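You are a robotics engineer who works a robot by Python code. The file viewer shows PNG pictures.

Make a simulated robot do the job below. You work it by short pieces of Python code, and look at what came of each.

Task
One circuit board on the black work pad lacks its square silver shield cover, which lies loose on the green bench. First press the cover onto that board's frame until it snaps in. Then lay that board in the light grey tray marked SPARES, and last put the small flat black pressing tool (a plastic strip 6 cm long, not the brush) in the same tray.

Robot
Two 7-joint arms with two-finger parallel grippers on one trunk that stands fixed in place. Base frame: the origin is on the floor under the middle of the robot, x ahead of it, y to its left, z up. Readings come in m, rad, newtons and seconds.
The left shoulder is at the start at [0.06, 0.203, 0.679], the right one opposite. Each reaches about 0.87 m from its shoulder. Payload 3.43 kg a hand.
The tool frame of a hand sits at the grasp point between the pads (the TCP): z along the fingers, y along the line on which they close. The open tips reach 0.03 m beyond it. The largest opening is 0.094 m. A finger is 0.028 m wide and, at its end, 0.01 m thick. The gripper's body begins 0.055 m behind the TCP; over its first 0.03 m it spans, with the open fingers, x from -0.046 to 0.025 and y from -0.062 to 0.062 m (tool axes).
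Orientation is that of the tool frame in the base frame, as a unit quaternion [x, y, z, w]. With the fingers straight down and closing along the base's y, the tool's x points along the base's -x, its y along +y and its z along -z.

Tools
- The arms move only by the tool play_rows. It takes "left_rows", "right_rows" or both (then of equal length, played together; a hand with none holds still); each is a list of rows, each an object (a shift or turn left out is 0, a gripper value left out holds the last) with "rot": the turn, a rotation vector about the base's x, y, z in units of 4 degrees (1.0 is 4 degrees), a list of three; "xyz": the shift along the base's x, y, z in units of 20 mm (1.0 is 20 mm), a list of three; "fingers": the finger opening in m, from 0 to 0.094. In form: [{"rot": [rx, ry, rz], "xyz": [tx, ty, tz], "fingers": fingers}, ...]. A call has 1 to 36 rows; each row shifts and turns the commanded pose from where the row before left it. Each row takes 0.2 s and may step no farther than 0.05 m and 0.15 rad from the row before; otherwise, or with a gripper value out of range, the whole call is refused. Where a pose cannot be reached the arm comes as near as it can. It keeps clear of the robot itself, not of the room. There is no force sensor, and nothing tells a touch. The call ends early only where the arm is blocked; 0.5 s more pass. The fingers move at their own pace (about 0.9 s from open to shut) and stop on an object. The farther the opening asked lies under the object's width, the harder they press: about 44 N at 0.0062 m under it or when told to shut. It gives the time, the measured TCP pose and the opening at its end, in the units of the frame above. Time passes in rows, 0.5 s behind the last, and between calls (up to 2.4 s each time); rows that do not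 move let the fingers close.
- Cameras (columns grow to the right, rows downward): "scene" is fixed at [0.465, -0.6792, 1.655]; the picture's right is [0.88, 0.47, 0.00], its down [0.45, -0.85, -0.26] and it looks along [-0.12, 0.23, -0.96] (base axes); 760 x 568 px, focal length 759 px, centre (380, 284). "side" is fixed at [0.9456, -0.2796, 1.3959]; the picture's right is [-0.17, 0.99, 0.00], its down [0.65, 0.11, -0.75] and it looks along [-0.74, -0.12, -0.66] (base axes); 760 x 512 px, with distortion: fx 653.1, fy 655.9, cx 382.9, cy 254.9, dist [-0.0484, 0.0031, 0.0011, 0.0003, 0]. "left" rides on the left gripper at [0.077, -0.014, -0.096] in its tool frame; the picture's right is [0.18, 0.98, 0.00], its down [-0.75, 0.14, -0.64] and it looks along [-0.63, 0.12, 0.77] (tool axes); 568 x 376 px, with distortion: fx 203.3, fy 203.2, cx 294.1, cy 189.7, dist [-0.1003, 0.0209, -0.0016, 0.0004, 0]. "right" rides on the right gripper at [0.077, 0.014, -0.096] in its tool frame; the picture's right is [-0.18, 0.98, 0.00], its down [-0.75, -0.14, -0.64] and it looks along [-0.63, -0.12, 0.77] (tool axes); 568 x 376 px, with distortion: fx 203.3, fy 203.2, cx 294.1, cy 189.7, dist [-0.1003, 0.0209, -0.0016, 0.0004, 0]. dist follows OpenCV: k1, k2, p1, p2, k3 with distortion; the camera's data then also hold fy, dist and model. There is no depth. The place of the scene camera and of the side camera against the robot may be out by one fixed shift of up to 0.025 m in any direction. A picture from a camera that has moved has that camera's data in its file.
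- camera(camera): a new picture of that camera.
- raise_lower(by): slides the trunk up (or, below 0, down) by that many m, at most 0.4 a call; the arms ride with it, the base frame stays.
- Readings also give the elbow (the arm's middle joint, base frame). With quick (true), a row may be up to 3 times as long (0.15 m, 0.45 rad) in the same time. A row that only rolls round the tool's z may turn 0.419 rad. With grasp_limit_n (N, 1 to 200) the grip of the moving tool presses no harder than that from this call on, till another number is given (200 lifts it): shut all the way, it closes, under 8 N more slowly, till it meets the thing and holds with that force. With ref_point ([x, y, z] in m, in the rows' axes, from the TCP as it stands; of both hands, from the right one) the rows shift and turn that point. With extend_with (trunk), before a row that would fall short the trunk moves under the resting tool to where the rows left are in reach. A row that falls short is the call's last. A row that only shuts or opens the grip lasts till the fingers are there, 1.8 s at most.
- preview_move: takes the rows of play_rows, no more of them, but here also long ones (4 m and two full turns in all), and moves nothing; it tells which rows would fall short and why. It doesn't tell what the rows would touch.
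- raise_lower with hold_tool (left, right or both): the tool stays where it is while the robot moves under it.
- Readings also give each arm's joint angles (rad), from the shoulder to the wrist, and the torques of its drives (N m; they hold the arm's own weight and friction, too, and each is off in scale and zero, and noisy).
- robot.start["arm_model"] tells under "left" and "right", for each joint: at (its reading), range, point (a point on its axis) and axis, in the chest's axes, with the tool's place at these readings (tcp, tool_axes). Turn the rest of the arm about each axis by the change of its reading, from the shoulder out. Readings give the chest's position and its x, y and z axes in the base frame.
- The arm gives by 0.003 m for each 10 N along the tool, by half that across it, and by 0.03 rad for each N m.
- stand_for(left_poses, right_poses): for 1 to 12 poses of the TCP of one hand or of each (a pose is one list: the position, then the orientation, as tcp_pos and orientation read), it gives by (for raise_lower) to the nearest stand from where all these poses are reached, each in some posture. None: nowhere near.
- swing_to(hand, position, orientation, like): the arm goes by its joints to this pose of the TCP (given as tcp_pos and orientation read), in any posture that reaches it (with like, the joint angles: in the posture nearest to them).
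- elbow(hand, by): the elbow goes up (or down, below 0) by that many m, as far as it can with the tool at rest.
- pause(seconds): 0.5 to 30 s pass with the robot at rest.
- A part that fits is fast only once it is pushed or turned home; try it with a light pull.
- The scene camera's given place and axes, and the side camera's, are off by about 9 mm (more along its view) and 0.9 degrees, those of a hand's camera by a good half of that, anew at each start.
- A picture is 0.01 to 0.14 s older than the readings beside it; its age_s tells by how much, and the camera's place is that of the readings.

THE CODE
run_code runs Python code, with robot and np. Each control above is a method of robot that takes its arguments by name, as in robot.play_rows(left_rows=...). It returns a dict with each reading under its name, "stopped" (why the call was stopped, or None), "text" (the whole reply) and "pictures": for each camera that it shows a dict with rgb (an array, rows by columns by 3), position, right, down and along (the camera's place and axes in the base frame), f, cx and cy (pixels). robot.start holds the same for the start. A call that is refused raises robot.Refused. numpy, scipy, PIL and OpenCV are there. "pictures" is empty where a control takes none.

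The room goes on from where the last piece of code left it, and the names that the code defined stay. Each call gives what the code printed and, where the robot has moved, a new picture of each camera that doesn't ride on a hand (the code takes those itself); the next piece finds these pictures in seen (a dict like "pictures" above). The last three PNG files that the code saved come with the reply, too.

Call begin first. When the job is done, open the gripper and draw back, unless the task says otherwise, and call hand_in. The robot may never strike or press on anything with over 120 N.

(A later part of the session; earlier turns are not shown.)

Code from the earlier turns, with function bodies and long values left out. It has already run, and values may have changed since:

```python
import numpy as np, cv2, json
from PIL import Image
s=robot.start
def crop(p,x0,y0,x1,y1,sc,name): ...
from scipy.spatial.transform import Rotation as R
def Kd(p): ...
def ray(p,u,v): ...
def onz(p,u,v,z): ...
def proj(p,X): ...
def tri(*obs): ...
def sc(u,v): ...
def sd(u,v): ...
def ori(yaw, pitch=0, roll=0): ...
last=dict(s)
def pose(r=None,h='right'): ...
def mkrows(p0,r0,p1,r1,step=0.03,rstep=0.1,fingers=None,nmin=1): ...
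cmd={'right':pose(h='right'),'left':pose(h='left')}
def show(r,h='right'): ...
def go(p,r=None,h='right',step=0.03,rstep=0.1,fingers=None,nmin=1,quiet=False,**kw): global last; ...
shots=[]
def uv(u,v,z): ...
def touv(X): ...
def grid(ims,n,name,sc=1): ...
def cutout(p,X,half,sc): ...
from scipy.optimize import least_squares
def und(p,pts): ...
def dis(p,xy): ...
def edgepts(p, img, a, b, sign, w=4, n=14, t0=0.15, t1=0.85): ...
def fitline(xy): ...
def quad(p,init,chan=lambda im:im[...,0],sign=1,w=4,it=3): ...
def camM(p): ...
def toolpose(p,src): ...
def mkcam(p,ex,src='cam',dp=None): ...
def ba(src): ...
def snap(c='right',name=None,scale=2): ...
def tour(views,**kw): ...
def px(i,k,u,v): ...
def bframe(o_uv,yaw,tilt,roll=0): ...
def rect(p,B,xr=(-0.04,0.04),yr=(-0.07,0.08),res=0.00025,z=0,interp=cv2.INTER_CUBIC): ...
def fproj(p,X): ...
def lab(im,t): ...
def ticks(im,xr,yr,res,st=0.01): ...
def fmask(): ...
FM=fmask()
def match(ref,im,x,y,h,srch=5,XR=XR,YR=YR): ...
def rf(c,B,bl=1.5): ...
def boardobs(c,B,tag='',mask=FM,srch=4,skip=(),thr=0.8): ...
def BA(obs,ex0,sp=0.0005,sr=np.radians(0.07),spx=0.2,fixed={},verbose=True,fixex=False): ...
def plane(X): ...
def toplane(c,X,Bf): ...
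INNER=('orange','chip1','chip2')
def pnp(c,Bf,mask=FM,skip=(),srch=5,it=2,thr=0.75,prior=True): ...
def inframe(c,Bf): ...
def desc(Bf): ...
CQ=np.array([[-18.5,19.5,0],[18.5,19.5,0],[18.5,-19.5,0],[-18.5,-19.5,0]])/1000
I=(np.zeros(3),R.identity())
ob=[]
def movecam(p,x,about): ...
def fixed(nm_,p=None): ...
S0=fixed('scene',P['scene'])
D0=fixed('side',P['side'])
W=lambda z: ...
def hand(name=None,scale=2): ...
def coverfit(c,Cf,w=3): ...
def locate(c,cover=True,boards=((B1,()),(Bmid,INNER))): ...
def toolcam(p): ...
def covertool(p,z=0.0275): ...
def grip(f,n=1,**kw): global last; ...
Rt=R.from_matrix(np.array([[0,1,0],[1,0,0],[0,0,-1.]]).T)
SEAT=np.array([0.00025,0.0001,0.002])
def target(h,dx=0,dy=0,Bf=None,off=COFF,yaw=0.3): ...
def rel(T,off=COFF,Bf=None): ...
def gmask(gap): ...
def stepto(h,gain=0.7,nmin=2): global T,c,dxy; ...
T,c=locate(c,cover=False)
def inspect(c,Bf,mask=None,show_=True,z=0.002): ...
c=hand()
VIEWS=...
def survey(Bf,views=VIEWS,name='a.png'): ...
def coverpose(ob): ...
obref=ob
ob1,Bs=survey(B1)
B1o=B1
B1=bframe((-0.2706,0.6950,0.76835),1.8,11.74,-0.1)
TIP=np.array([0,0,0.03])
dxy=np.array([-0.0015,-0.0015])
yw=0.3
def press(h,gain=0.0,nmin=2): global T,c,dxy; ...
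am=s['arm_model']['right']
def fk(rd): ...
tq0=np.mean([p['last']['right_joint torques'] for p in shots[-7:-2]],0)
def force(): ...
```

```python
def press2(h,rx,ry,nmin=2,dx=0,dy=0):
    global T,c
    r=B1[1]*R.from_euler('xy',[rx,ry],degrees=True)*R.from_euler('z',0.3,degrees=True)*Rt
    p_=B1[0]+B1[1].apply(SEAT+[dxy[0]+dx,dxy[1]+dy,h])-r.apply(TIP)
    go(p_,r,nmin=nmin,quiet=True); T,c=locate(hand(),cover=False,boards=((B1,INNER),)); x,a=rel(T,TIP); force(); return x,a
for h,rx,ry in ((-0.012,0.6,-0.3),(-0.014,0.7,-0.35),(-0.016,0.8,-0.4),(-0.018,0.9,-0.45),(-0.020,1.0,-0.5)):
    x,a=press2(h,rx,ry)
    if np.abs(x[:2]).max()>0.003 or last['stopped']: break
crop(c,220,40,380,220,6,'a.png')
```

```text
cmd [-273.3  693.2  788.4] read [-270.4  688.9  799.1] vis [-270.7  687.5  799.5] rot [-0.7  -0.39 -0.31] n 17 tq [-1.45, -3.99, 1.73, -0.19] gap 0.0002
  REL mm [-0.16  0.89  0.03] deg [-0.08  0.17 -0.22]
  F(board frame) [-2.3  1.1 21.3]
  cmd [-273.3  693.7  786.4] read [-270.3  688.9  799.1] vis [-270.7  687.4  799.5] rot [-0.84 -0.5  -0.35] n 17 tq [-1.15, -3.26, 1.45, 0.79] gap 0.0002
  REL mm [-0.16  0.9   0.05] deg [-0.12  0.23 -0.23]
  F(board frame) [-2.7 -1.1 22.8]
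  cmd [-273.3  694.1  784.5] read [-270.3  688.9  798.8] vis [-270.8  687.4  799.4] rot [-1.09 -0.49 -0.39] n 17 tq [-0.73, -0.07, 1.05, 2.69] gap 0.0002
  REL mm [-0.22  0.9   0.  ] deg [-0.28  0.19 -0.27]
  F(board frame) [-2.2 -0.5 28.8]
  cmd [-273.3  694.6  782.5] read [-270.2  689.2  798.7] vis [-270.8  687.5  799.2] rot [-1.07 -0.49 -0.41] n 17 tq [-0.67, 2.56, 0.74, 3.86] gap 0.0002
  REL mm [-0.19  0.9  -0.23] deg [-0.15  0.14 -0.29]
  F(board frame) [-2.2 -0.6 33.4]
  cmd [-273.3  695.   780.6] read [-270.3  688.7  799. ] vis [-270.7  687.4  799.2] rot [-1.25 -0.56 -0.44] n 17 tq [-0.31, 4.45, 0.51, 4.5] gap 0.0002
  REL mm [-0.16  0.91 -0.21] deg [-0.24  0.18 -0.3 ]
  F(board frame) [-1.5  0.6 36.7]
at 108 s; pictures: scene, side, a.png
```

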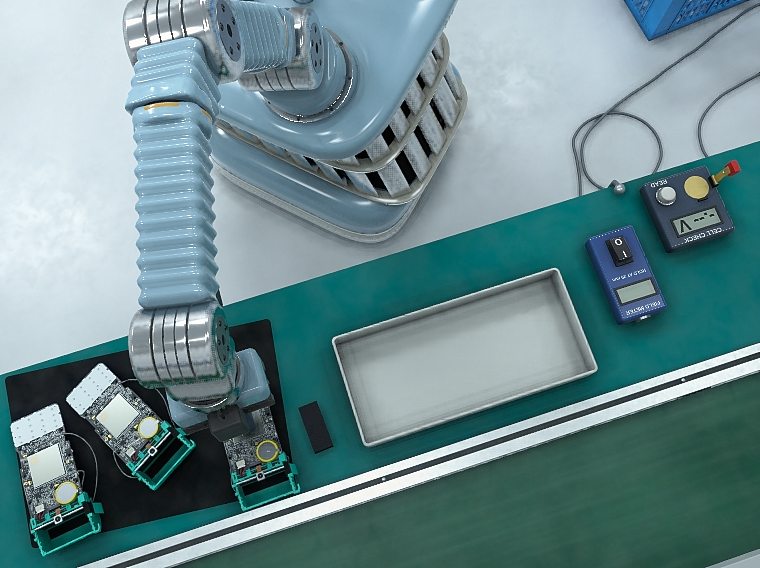

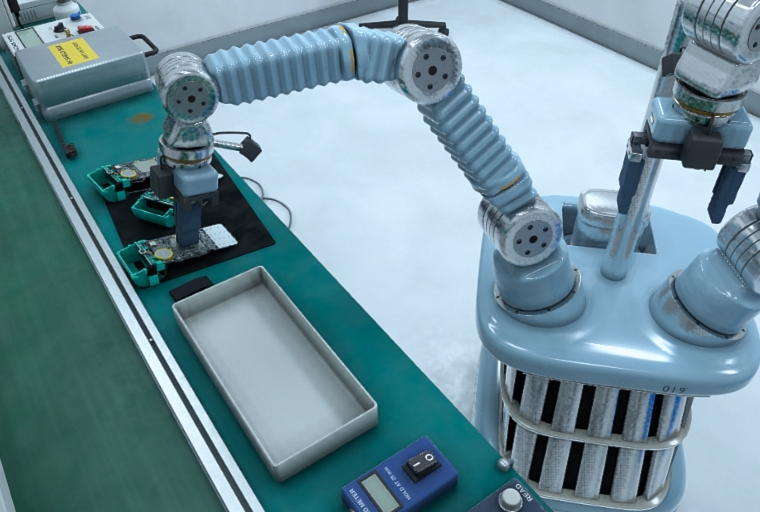

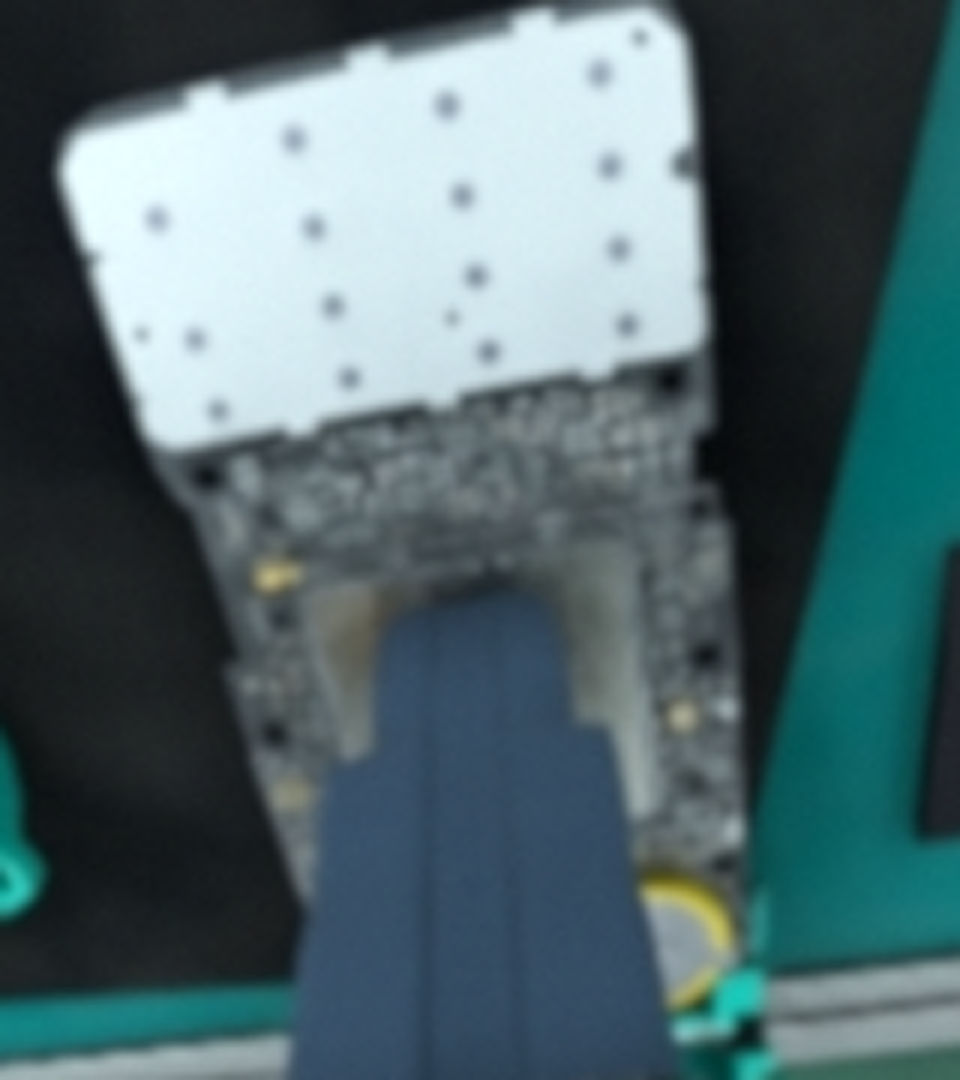

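```python
for h,rx,ry in ((-0.012,0.6,-0.3),(-0.006,0.3,-0.2),(-0.003,0.2,-0.1),(-0.002,0.2,-0.1),(-0.001,0.2,-0.1),(0.004,0.2,-0.1)):
    x,a=press2(h,rx,ry,nmin=3)
go(*target(0.035,*dxy,off=TIP),nmin=4)
go(uv(-0.27,0.68,0.845),fingers=0.094,nmin=4,grasp_limit_n=200)
ob2,Bs2=survey(B1); coverpose(ob2[:5])
post_side=[fixed('side') for _ in range(3)]; post_scene=[fixed('scene') for _ in range(3)]
```

```text
cmd [-273.3  693.2  788.4] read [-270.4  689.3  799.6] vis [-270.7  687.5  799.6] rot [-0.46 -0.32 -0.37] n 17 tq [-1.43, -3.97, 1.46, -0.32] gap 0.0002
  REL mm [-0.14  0.92  0.1 ] deg [ 0.15  0.1  -0.29]
  F(board frame) [-2.1  1.  21.3]
  cmd [-273.3  691.8  794.2] read [-269.3  688.9  799.4] vis [-270.7  687.4  799.7] rot [-0.33 -0.25 -0.38] n 17 tq [-1.03, -9.62, 1.23, -4.24] gap 0.0002
  REL mm [-0.16  0.95  0.26] deg [-0.02  0.13 -0.32]
  F(board frame) [ 0.2  1.7 10.7]
  cmd [-273.3  691.2  797.2] read [-269.4  688.   799.3] vis [-270.6  687.   799.8] rot [-0.2  -0.16 -0.39] n 18 tq [-1.81, -12.87, 1.81, -5.59] gap 0.0002
  REL mm [0.   1.3  0.42] deg [ 0.01  0.14 -0.35]
  F(board frame) [-1.1  0.4  4.8]
  cmd [-273.3  691.   798.1] read [-269.4  688.3  800. ] vis [-269.9  687.   799.9] rot [-0.49 -0.33 -0.42] n 18 tq [-2.31, -14.07, 2.62, -5.83] gap 0.0002
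  REL mm [0.57 1.15 0.48] deg [-0.28  0.32 -0.34]
  F(board frame) [-2.4  0.4  2.8]
  cmd [-273.3  690.8  799.1] read [-269.7  688.4  800.1] vis [-270.4  687.   800. ] rot [-0.45 -0.25 -0.38] n 18 tq [-0.92, -16.01, 1.76, -6.71] gap 0.0002
  REL mm [0.16 1.18 0.65] deg [-0.24  0.23 -0.32]
  F(board frame) [-0.  -1.  -0.5]
  cmd [-273.3  689.7  804. ] read [-270.8  688.5  803.6] vis [-270.7  686.8  803.8] rot [-0.43 -0.27 -0.32] n 17 tq [-1.23, -15.44, 1.89, -7.19] gap 0.0002
  REL mm [-0.13  0.64  4.36] deg [-0.22  0.24 -0.25]
  F(board frame) [0.  0.5 0.1]
t 115.2 pos [ 0.2914 -0.6748  0.8339] err_mm [ 1.6  1.8 -0.4] rerr [-0.25 -0.12 -0.3 ] gap 0.0002 stop None tq [-1.16, -15.06, 1.82, -7.01, 0.04, -0.22, 0.0]
t 116.4 pos [ 0.2923 -0.669   0.8454] err_mm [2.4 2.8 0.4] rerr [-0.43  0.07 -0.22] gap 0.094 stop None tq [-1.54, -15.25, 1.98, -6.54, -0.01, -0.12, 0.06]
right [-270.71  697.41  768.42    1.79  -11.44   -0.33] 27 0.11 corners [[-19.0, 19.4], [19.9, 19.1], [19.4, -19.7], [-18.0, -19.9]] ctr [ 0.6  -0.27] cam [ 18.  75. 173.]
right [-270.32  697.32  768.85    1.95  -12.46    0.22] 22 0.08 corners [[-18.7, 19.4], [16.3, 19.2], [22.6, -20.5], [-17.5, -19.4]] ctr [ 0.67 -0.35] cam [ 59. -40. 167.]
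right [-270.04  698.    768.26    1.89  -11.74   -0.49] 27 0.07 corners [[-19.8, 19.0], [19.0, 19.9], [20.7, -19.1], [-17.7, -19.7]] ctr [ 0.54 -0.01] cam [ 18.  64. 186.]
right [-269.55  697.56  768.32    1.76  -11.97   -0.14] 29 0.07 corners [[-21.5, 19.4], [18.9, 19.6], [19.5, -19.6], [-17.3, -20.6]] ctr [-0.1  -0.32] cam [-51.   0. 170.]
right [-270.67  696.52  768.63    1.64  -12.29   -0.47] 25 0.16 corners [[-17.6, 19.3], [18.8, 19.0], [20.0, -20.2], [-18.3, -21.1]] ctr [ 0.73 -0.76] cam [-17. -68. 160.]
 [-268.19  698.6   781.95    2.13  -12.63   -1.62] 5 0.05 corners [[-18.5, 19.0], [17.6, 18.4], [20.7, -19.8], [-18.3, -20.7]] ctr [ 0.37 -0.76] cam [ 144. -309.  814.]
 [-267.36  697.69  770.66    2.79  -12.43    0.32] 14 0.09 corners [[-18.2, 19.9], [17.4, 18.9], [18.1, -18.7], [-29.2, -17.8]] ctr [-2.99  0.57] cam [ 737. -334.  556.]
cover ctr [ 0.51 -0.48  1.03] rot [1.17 0.1  1.23] size [38.25 39.47] res 0.27
at 128 s; pictures: scene, side, a.png
```

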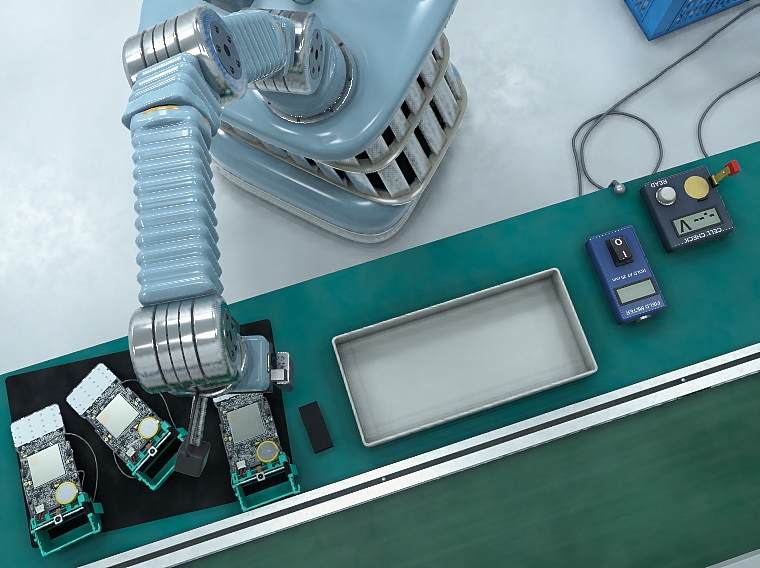

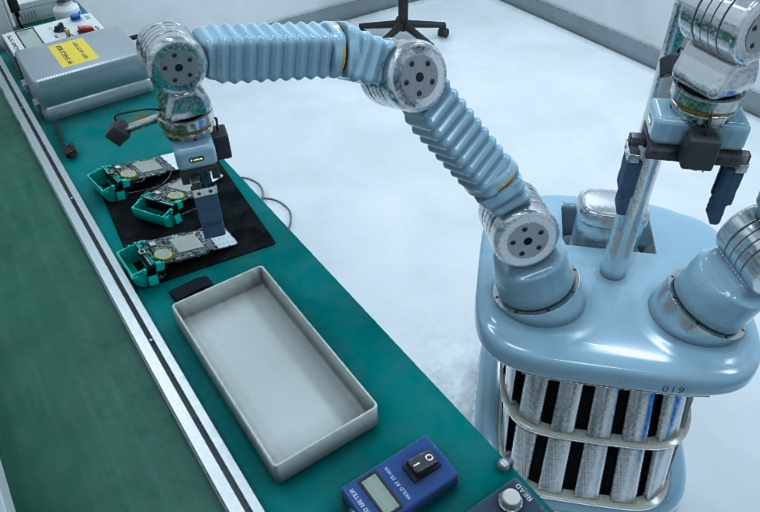

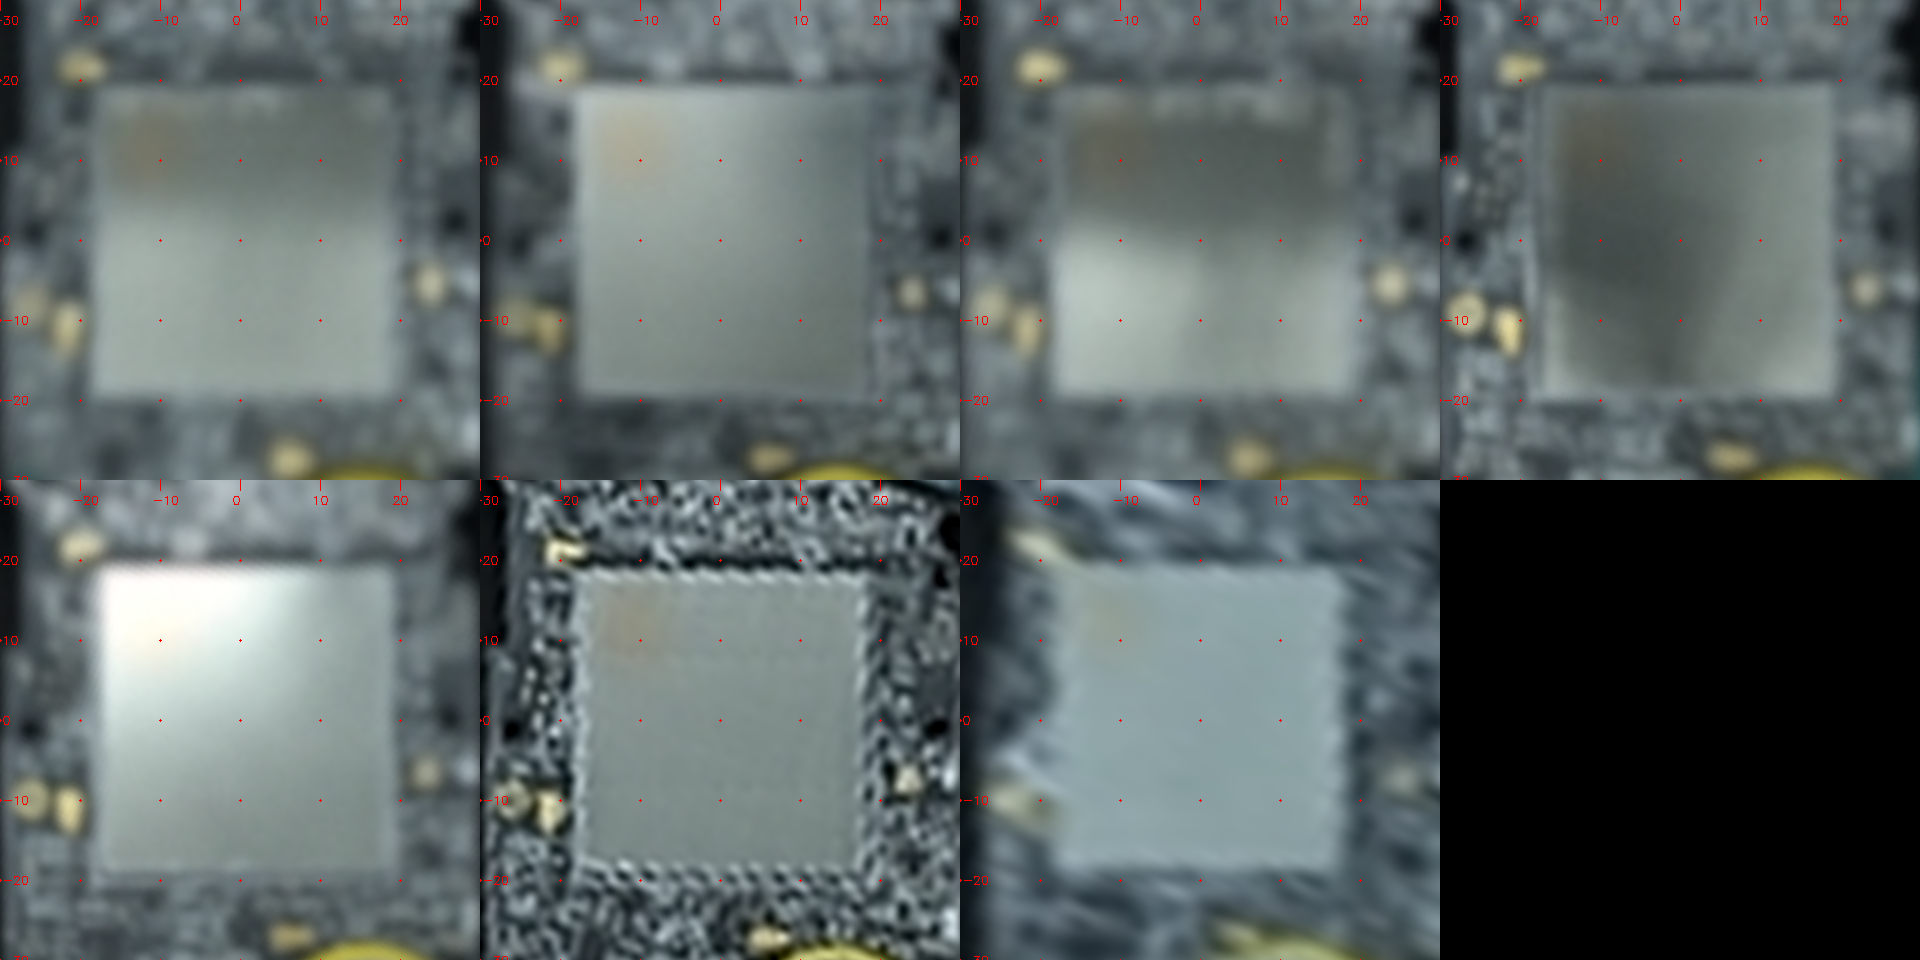

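```python
B1=bframe((-0.2703,0.6974,0.76835),1.8,11.74,-0.1)
OFF=np.array([0,-0.00015,0.0275])
go(uv(-0.27,0.68,0.845),target(0.04,off=OFF)[1],rstep=0.14,fingers=0.043)
dxy=np.array([-0.0018,-0.0012]); yw=0.5
def st(h,gain=0.0,nmin=2,**kw):
    global dxy,T,c
    go(*target(h,*dxy,yaw=yw,off=OFF),nmin=nmin,quiet=True,**kw); T,c=locate(hand(),cover=False,boards=((B1,INNER),)); x,a=rel(T,OFF); dxy=dxy-gain*x[:2]; return x,a
for h in (0.015,0.006,0.003): st(h,0.6,4)
for h in (0.001,0,-0.001,-0.0015): st(h,0.4); force()
crop(c,220,40,380,220,6,'a.png')
```

```text
t 132.6 pos [ 0.2902 -0.669   0.8443] err_mm [ 0.3  2.8 -0.7] rerr [-0.38 -0.22 -0.7 ] gap 0.0431 stop None tq [-1.09, -14.85, 1.68, -7.09, 0.02, -0.15, -0.04]
  cmd [-272.   689.5  812.1] read [-270.7  687.6  813.8] vis [-270.5  688.3  813.3] rot [-0.4  -0.1  -0.63] n 21 tq [-1.8, -15.88, 2.04, -6.76] gap 0.0431
  REL mm [-0.34 -0.48 16.38] deg [-0.39  0.24 -0.4 ]
  cmd [-271.8  691.   803.3] read [-268.7  689.   805. ] vis [-269.2  688.9  804.3] rot [-0.42 -0.08 -0.64] n 20 tq [-1.35, -16.08, 1.9, -6.96] gap 0.0431
  REL mm [0.94 0.63 7.42] deg [-0.41  0.22 -0.4 ]
  cmd [-272.3  692.   800.4] read [-269.7  689.8  801.3] vis [-269.4  690.2  801.5] rot [-0.39 -0.07 -0.57] n 20 tq [-1.53, -15.38, 1.88, -6.87] gap 0.0431
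  REL mm [0.71 0.   4.43] deg [-0.38  0.2  -0.34]
  cmd [-272.7  692.4  798.4] read [-270.9  689.8  798.9] vis [-270.7  690.   799.4] rot [-0.34 -0.15 -0.67] n 20 tq [-1.06, -15.45, 1.88, -7.21] gap 0.0431
  REL mm [-0.62  0.7   2.4 ] deg [-0.34  0.29 -0.42]
  F(board frame) [0.2 0.5 0.1]
  cmd [-272.4  692.9  797.5] read [-269.6  689.6  798.4] vis [-270.5  690.   797.9] rot [-0.38 -0.08 -0.65] n 20 tq [-1.43, -15.38, 1.99, -6.87] gap 0.0431
  REL mm [-0.42  0.91  0.94] deg [-0.38  0.22 -0.42]
  F(board frame) [-0.4  0.4  0.4]
  cmd [-272.2  693.5  796.6] read [-268.9  691.3  798.2] vis [-269.2  690.3  797.5] rot [-0.35 -0.   -1.  ] n 20 tq [-1.23, -13.15, 1.77, -5.45] gap 0.0433
  REL mm [0.9  0.74 0.48] deg [-0.35  0.22 -0.77]
  F(board frame) [-0.3  0.9  4.7]
  cmd [-272.6  693.9  796.2] read [-269.1  691.5  797.9] vis [-269.4  690.3  797.5] rot [-0.29  0.07 -1.04] n 20 tq [-0.88, -13.63, 1.55, -6.68] gap 0.0433
  REL mm [0.68 0.71 0.48] deg [-0.29  0.15 -0.83]
  F(board frame) [1.1 2.3 3.4]
at 139 s; pictures: scene, side, a.png
```

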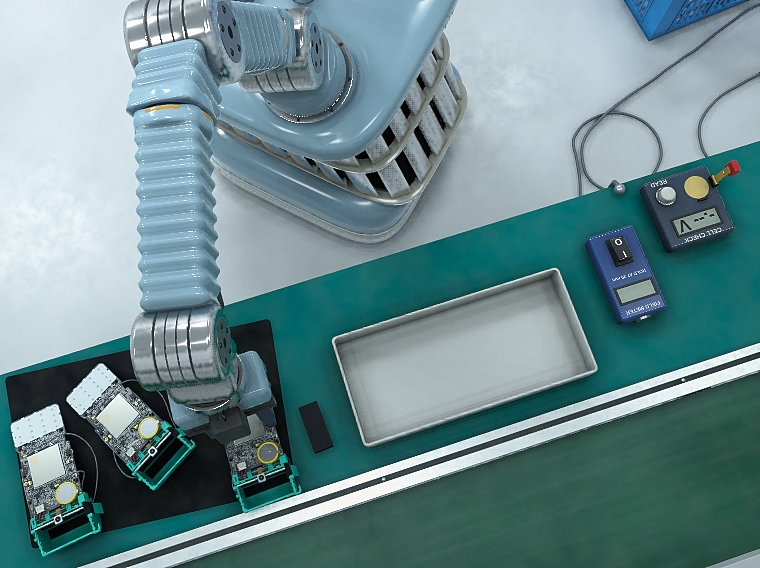

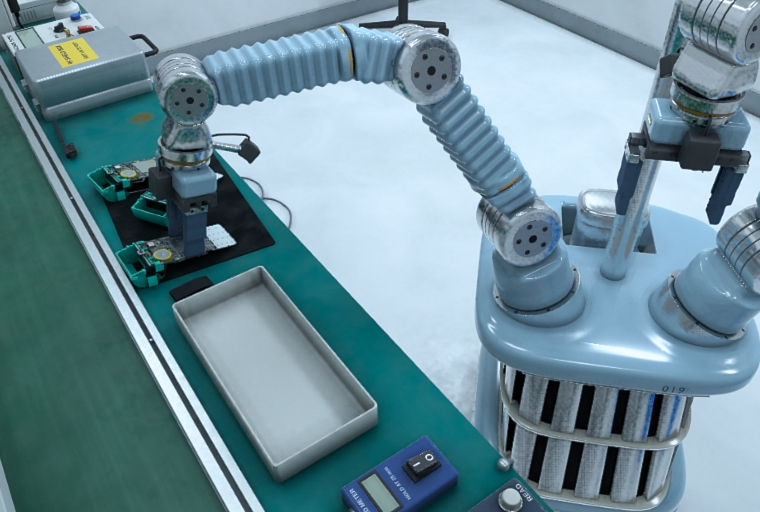

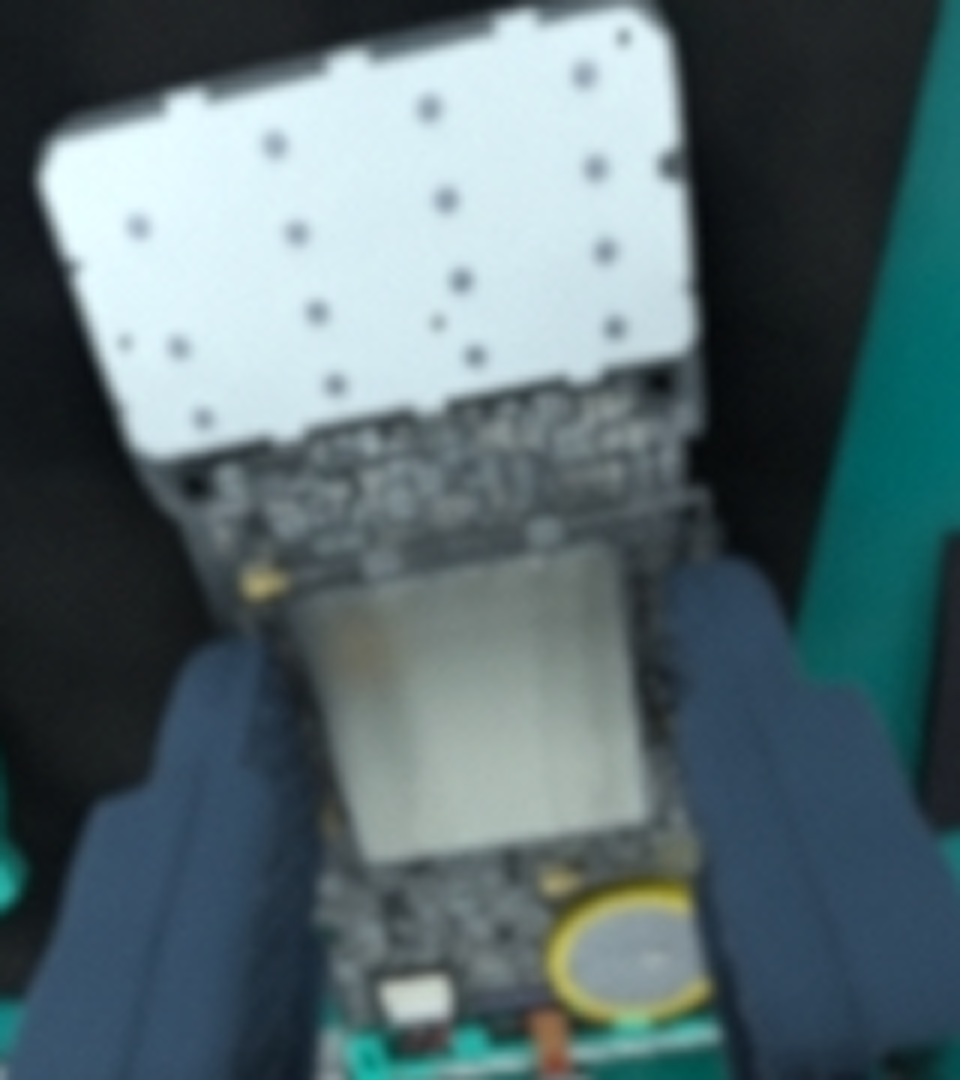

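```python
yw=0.8
st(-0.0007)
grip(0.0,3,grasp_limit_n=12)
holding=True
st(-0.0007); a0=c['rgb'][40:220,220:380]; s0=fixed('side')
for h in (0.001,0.003): st(h,nmin=3)
a1=c['rgb'][40:220,220:380]; s1=fixed('side')
grid([a0,a1],2,'a.png',5)
grid([cutout(k,B1[0],70,6)[0] for k in(s0,s1)],2,'b.png')
```

```text
cmd [-272.9  694.   797. ] read [-270.1  691.6  797.6] vis [-269.6  690.2  797.7] rot [-0.37 -0.36 -1.35] n 20 tq [-1.7, -15.67, 2.24, -6.77] gap 0.0433
  REL mm [0.23 0.74 0.74] deg [-0.36  0.64 -0.75]
t 141.7 pos [ 0.2976 -0.6811  0.7974] err_mm [-0.2  2.6  0.4] rerr [-0.72 -0.21 -0.35] gap 0.036 stop None tq [-1.55, -15.8, 2.33, -7.01, 0.17, -0.23, 0.03]
  cmd [-272.9  694.   797. ] read [-270.   692.7  798.4] vis [-269.4  690.   797.9] rot [-0.6  -0.41 -0.73] n 8 tq [-1.47, -15.59, 2.11, -7.07] gap 0.036
  REL mm [0.48 0.78 0.91] deg [-0.59  0.58 -0.13]
  cmd [-272.9  693.6  798.7] read [-270.7  691.9  798.3] vis [-269.6  689.9  797.8] rot [-0.63 -0.42 -0.95] n 17 tq [-1.24, -15.65, 2.12, -7.56] gap 0.036
  REL mm [0.32 0.92 0.85] deg [-0.62  0.62 -0.35]
  cmd [-272.9  693.2  800.7] read [-270.   690.5  800.1] vis [-269.6  689.9  797.8] rot [-0.66 -0.4  -0.95] n 17 tq [-0.74, -15.58, 1.93, -6.87] gap 0.036
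  REL mm [0.31 0.93 0.89] deg [-0.65  0.61 -0.34]
at 145 s; pictures: scene, side, a.png, b.png
```

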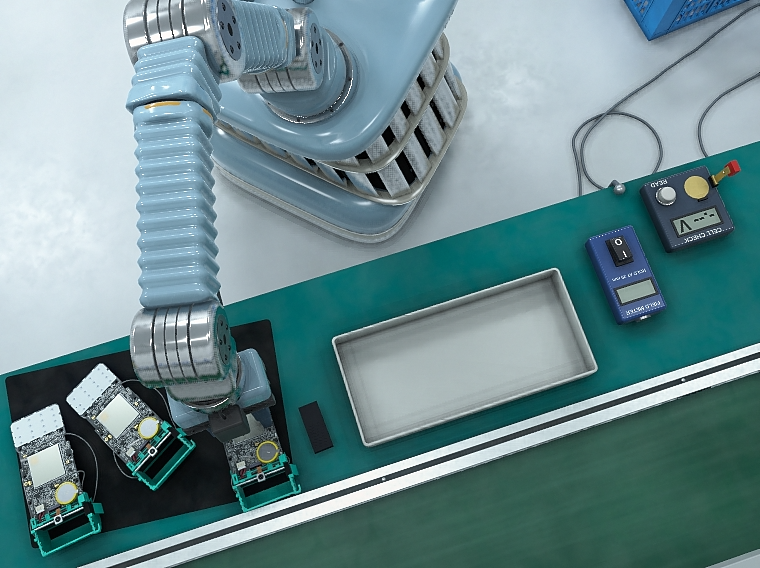

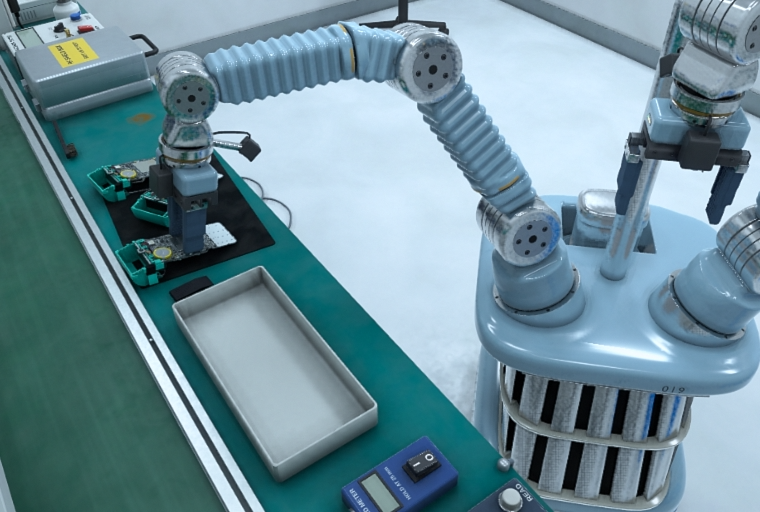

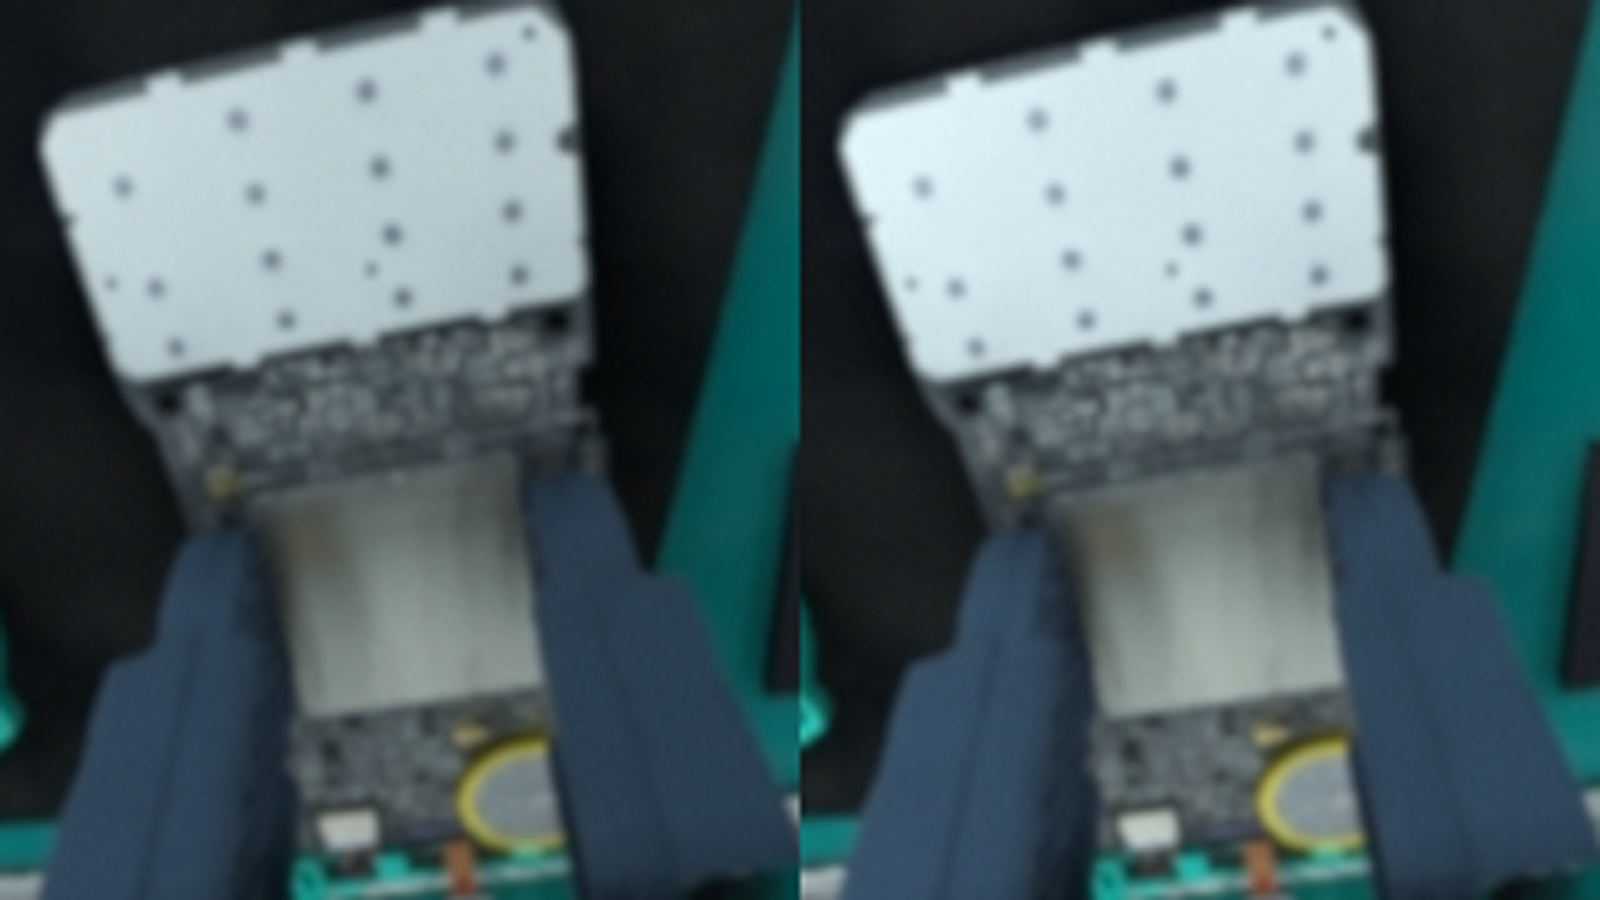

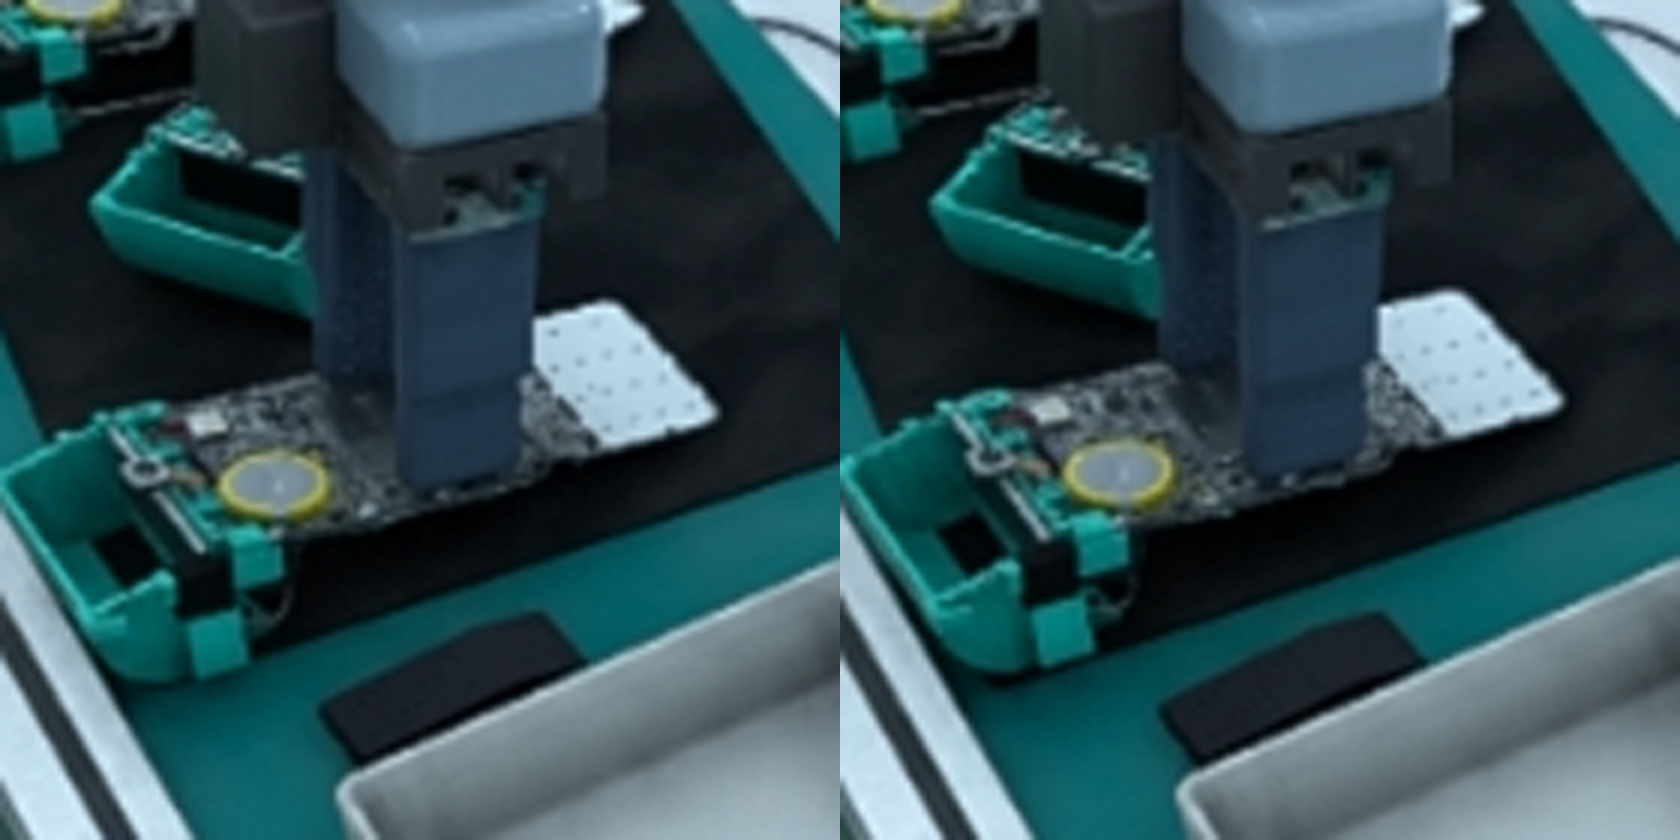

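```python
st(0.001,nmin=2); st(-0.0008,nmin=3)
grip(0.043,4); holding=False
go(*target(0.012,*dxy,yaw=yw,off=OFF),nmin=4)
go(*target(0.05,0,0,off=OFF),nmin=4,fingers=0.08)
c=hand(); Bn,cb,q=inspect(c,B1,gmask(0.08))
xr=(-.055,.055);yr=(-.115,.08)
grid([ticks(rect(k,I,xr,yr,res=0.00022,z=0.0),xr,yr,0.00022) for k in (cb,inframe(S0,B1o),inframe(D0,B1o))],3,'c.png')
for a,b in (((252,873),(192,490)),((475,800),(258,585))):
    X,e=tri((S0,*(np.array(sc(*a)[1:])-.375)),(D0,*(np.array(sd(*b)[1:])-.375)));print(touv(X),B1o[1].inv().apply(X-B1o[0]),e)
```

```text
cmd [-272.9  693.6  798.7] read [-271.4  691.8  799.4] vis [-269.6  690.   797.7] rot [-0.56 -0.38 -0.99] n 16 tq [-1.14, -16.25, 1.94, -7.44] gap 0.036
  REL mm [0.28 0.92 0.78] deg [-0.54  0.6  -0.39]
  cmd [-272.9  694.   796.9] read [-270.6  691.3  799.3] vis [-269.6  689.9  797.8] rot [-0.59 -0.44 -0.98] n 17 tq [-0.84, -16.06, 1.62, -7.28] gap 0.036
  REL mm [0.3  0.92 0.82] deg [-0.57  0.65 -0.37]
t 147.3 pos [ 0.2975 -0.68    0.7995] err_mm [-0.3  3.7  2.6] rerr [-0.64  0.   -0.36] gap 0.0432 stop None tq [-1.24, -15.82, 2.03, -6.97, 0.07, -0.28, 0.0]
t 148.5 pos [ 0.2939 -0.6782  0.8094] err_mm [-2.   3.7 -0.1] rerr [-0.64  0.   -0.36] gap 0.0432 stop None tq [-1.29, -15.58, 1.68, -6.88, 0.05, -0.21, 0.0]
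t 149.7 pos [ 0.2888 -0.6707  0.8455] err_mm [-1.5  2.2 -0.7] rerr [-0.44 -0.29 -0.3 ] gap 0.08 stop None tq [-1.3, -15.53, 1.69, -7.0, 0.13, -0.25, 0.05]
right [-271.7   699.77  769.17    2.68  -11.48   -0.34] 28 0.08 corners [[-18.5, 19.5], [18.8, 19.0], [19.7, -19.7], [-18.1, -19.9]] ctr [ 0.47 -0.28] cam [ 15.  83. 175.]
[-0.2956  0.7867  0.7802] [-0.0278 -0.0917 -0.0069] [0.0002, 0.0002]
[-0.2316  0.7855  0.7824] [ 0.0362 -0.0926 -0.005 ] [0.0011, 0.0011]
at 150 s; pictures: scene, side, c.png
```

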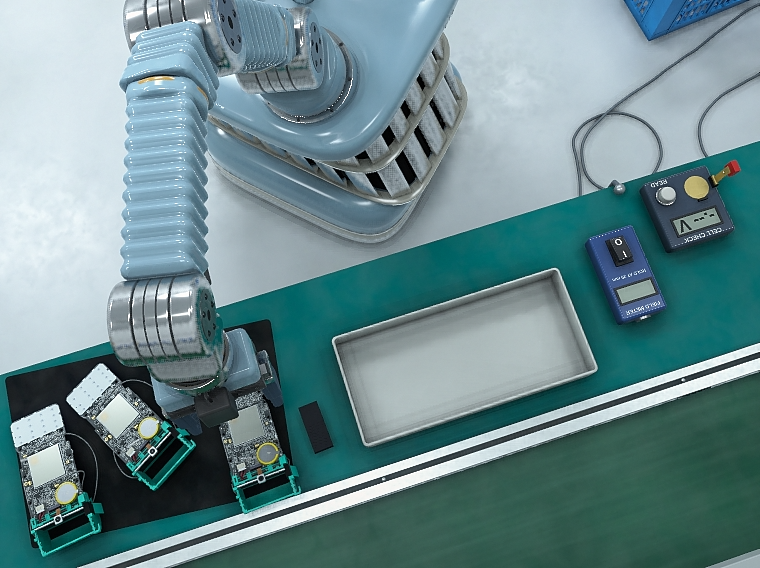

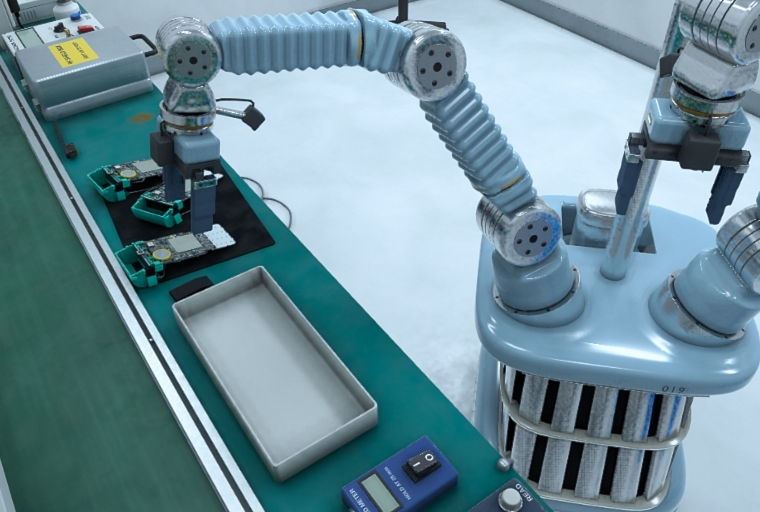

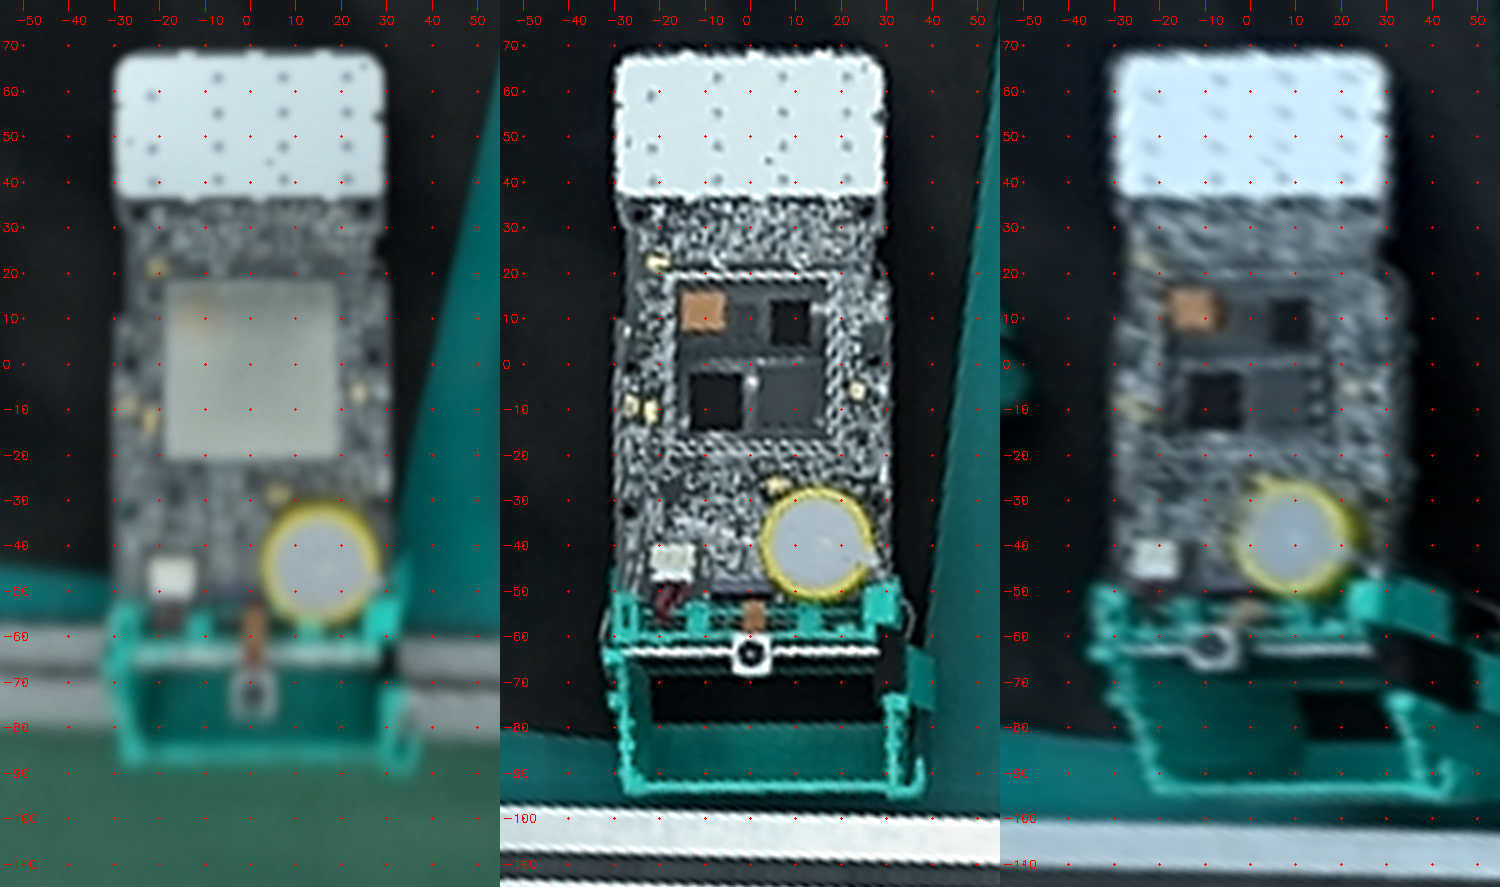

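```python
B1=bframe((-0.2713,0.6995,0.76835),2.65,11.74,-0.1)
def btool(x,y,z,Bf=None):
    Bf=Bf or B1; r=Bf[1]*R.from_euler('xyz',[0.4,-0.2,0.4],degrees=True)*Rt
    return Bf[0]+Bf[1].apply([x,y,z])-r.apply(TIP),r
def where():
    global T,c
    T,c=locate(hand(),cover=False,boards=((B1,INNER),))
    x=B1[1].inv().apply(T[0]+T[1].apply(TIP)-B1[0]); print('  tips in board',(x*1000).round(1),np.degrees((B1[1].inv()*T[1]*Rt.inv()).as_rotvec()).round(2)); return x
go(*btool(-0.001,-0.018,0.02),fingers=0.071,nmin=4); x=where()
dx=-0.001-(x[0]-0.0003)
go(*btool(dx,-0.018,0.006),nmin=3); x=where()
dx-=0.6*(x[0]-0.0003)
go(*btool(dx,-0.018,-0.0085),nmin=4); x=where(); force()
Image.fromarray(cv2.resize(c['rgb'],None,fx=2.5,fy=2.5,interpolation=cv2.INTER_CUBIC)).save('a.png')
g,_,_=cutout(fixed('side'),B1[0],70,6); Image.fromarray(g).save('b.png')
```

```text
t 150.9 pos [ 0.3073 -0.6894  0.8212] err_mm [-0.3  3.1  0.2] rerr [-0.46 -0.21 -0.4 ] gap 0.0711 stop None tq [-2.09, -17.14, 2.17, -6.67, 0.13, -0.27, 0.0]
  cmd [-272.1  707.2  821. ] read [-270.   704.8  822. ] vis [-270.5  704.2  821.6] rot [-0.51 -0.19 -0.35] n 27 tq [-2.09, -17.14, 2.17, -6.67] gap 0.0711
  tips in board [  0.7 -15.5  21.1] [-0.11  0.08  0.1 ]
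t 151.9 pos [ 0.3077 -0.6919  0.8088] err_mm [-1.8  2.8  1.5] rerr [-0.5  -0.32 -0.4 ] gap 0.0711 stop None tq [-1.0, -17.26, 2.03, -6.78, 0.14, -0.26, -0.02]
  cmd [-272.3  710.1  807.3] read [-271.5  706.9  808.8] vis [-271.1  707.3  809.2] rot [-0.58 -0.14 -0.3 ] n 25 tq [-1.0, -17.26, 2.03, -6.78] gap 0.0711
  tips in board [ -0.1 -16.    8.4] [-0.17  0.03  0.14]
t 153.1 pos [ 0.3111 -0.6943  0.793 ] err_mm [-0.8  2.1 -0.1] rerr [-0.5  -0.32 -0.4 ] gap 0.0711 stop None tq [-1.47, -16.88, 2.01, -7.25, 0.07, -0.12, 0.0]
  cmd [-271.9  713.   793.1] read [-270.5  711.   794. ] vis [-270.1  711.3  793.9] rot [-0.55 -0.21 -0.3 ] n 23 tq [-1.47, -16.88, 2.01, -7.25] gap 0.0711
  tips in board [  0.7 -16.9  -7.4] [-0.13  0.1   0.16]
  F(board frame) [-0.7 -1.  -2.1]
at 153 s; pictures: scene, side, a.png, b.png
```

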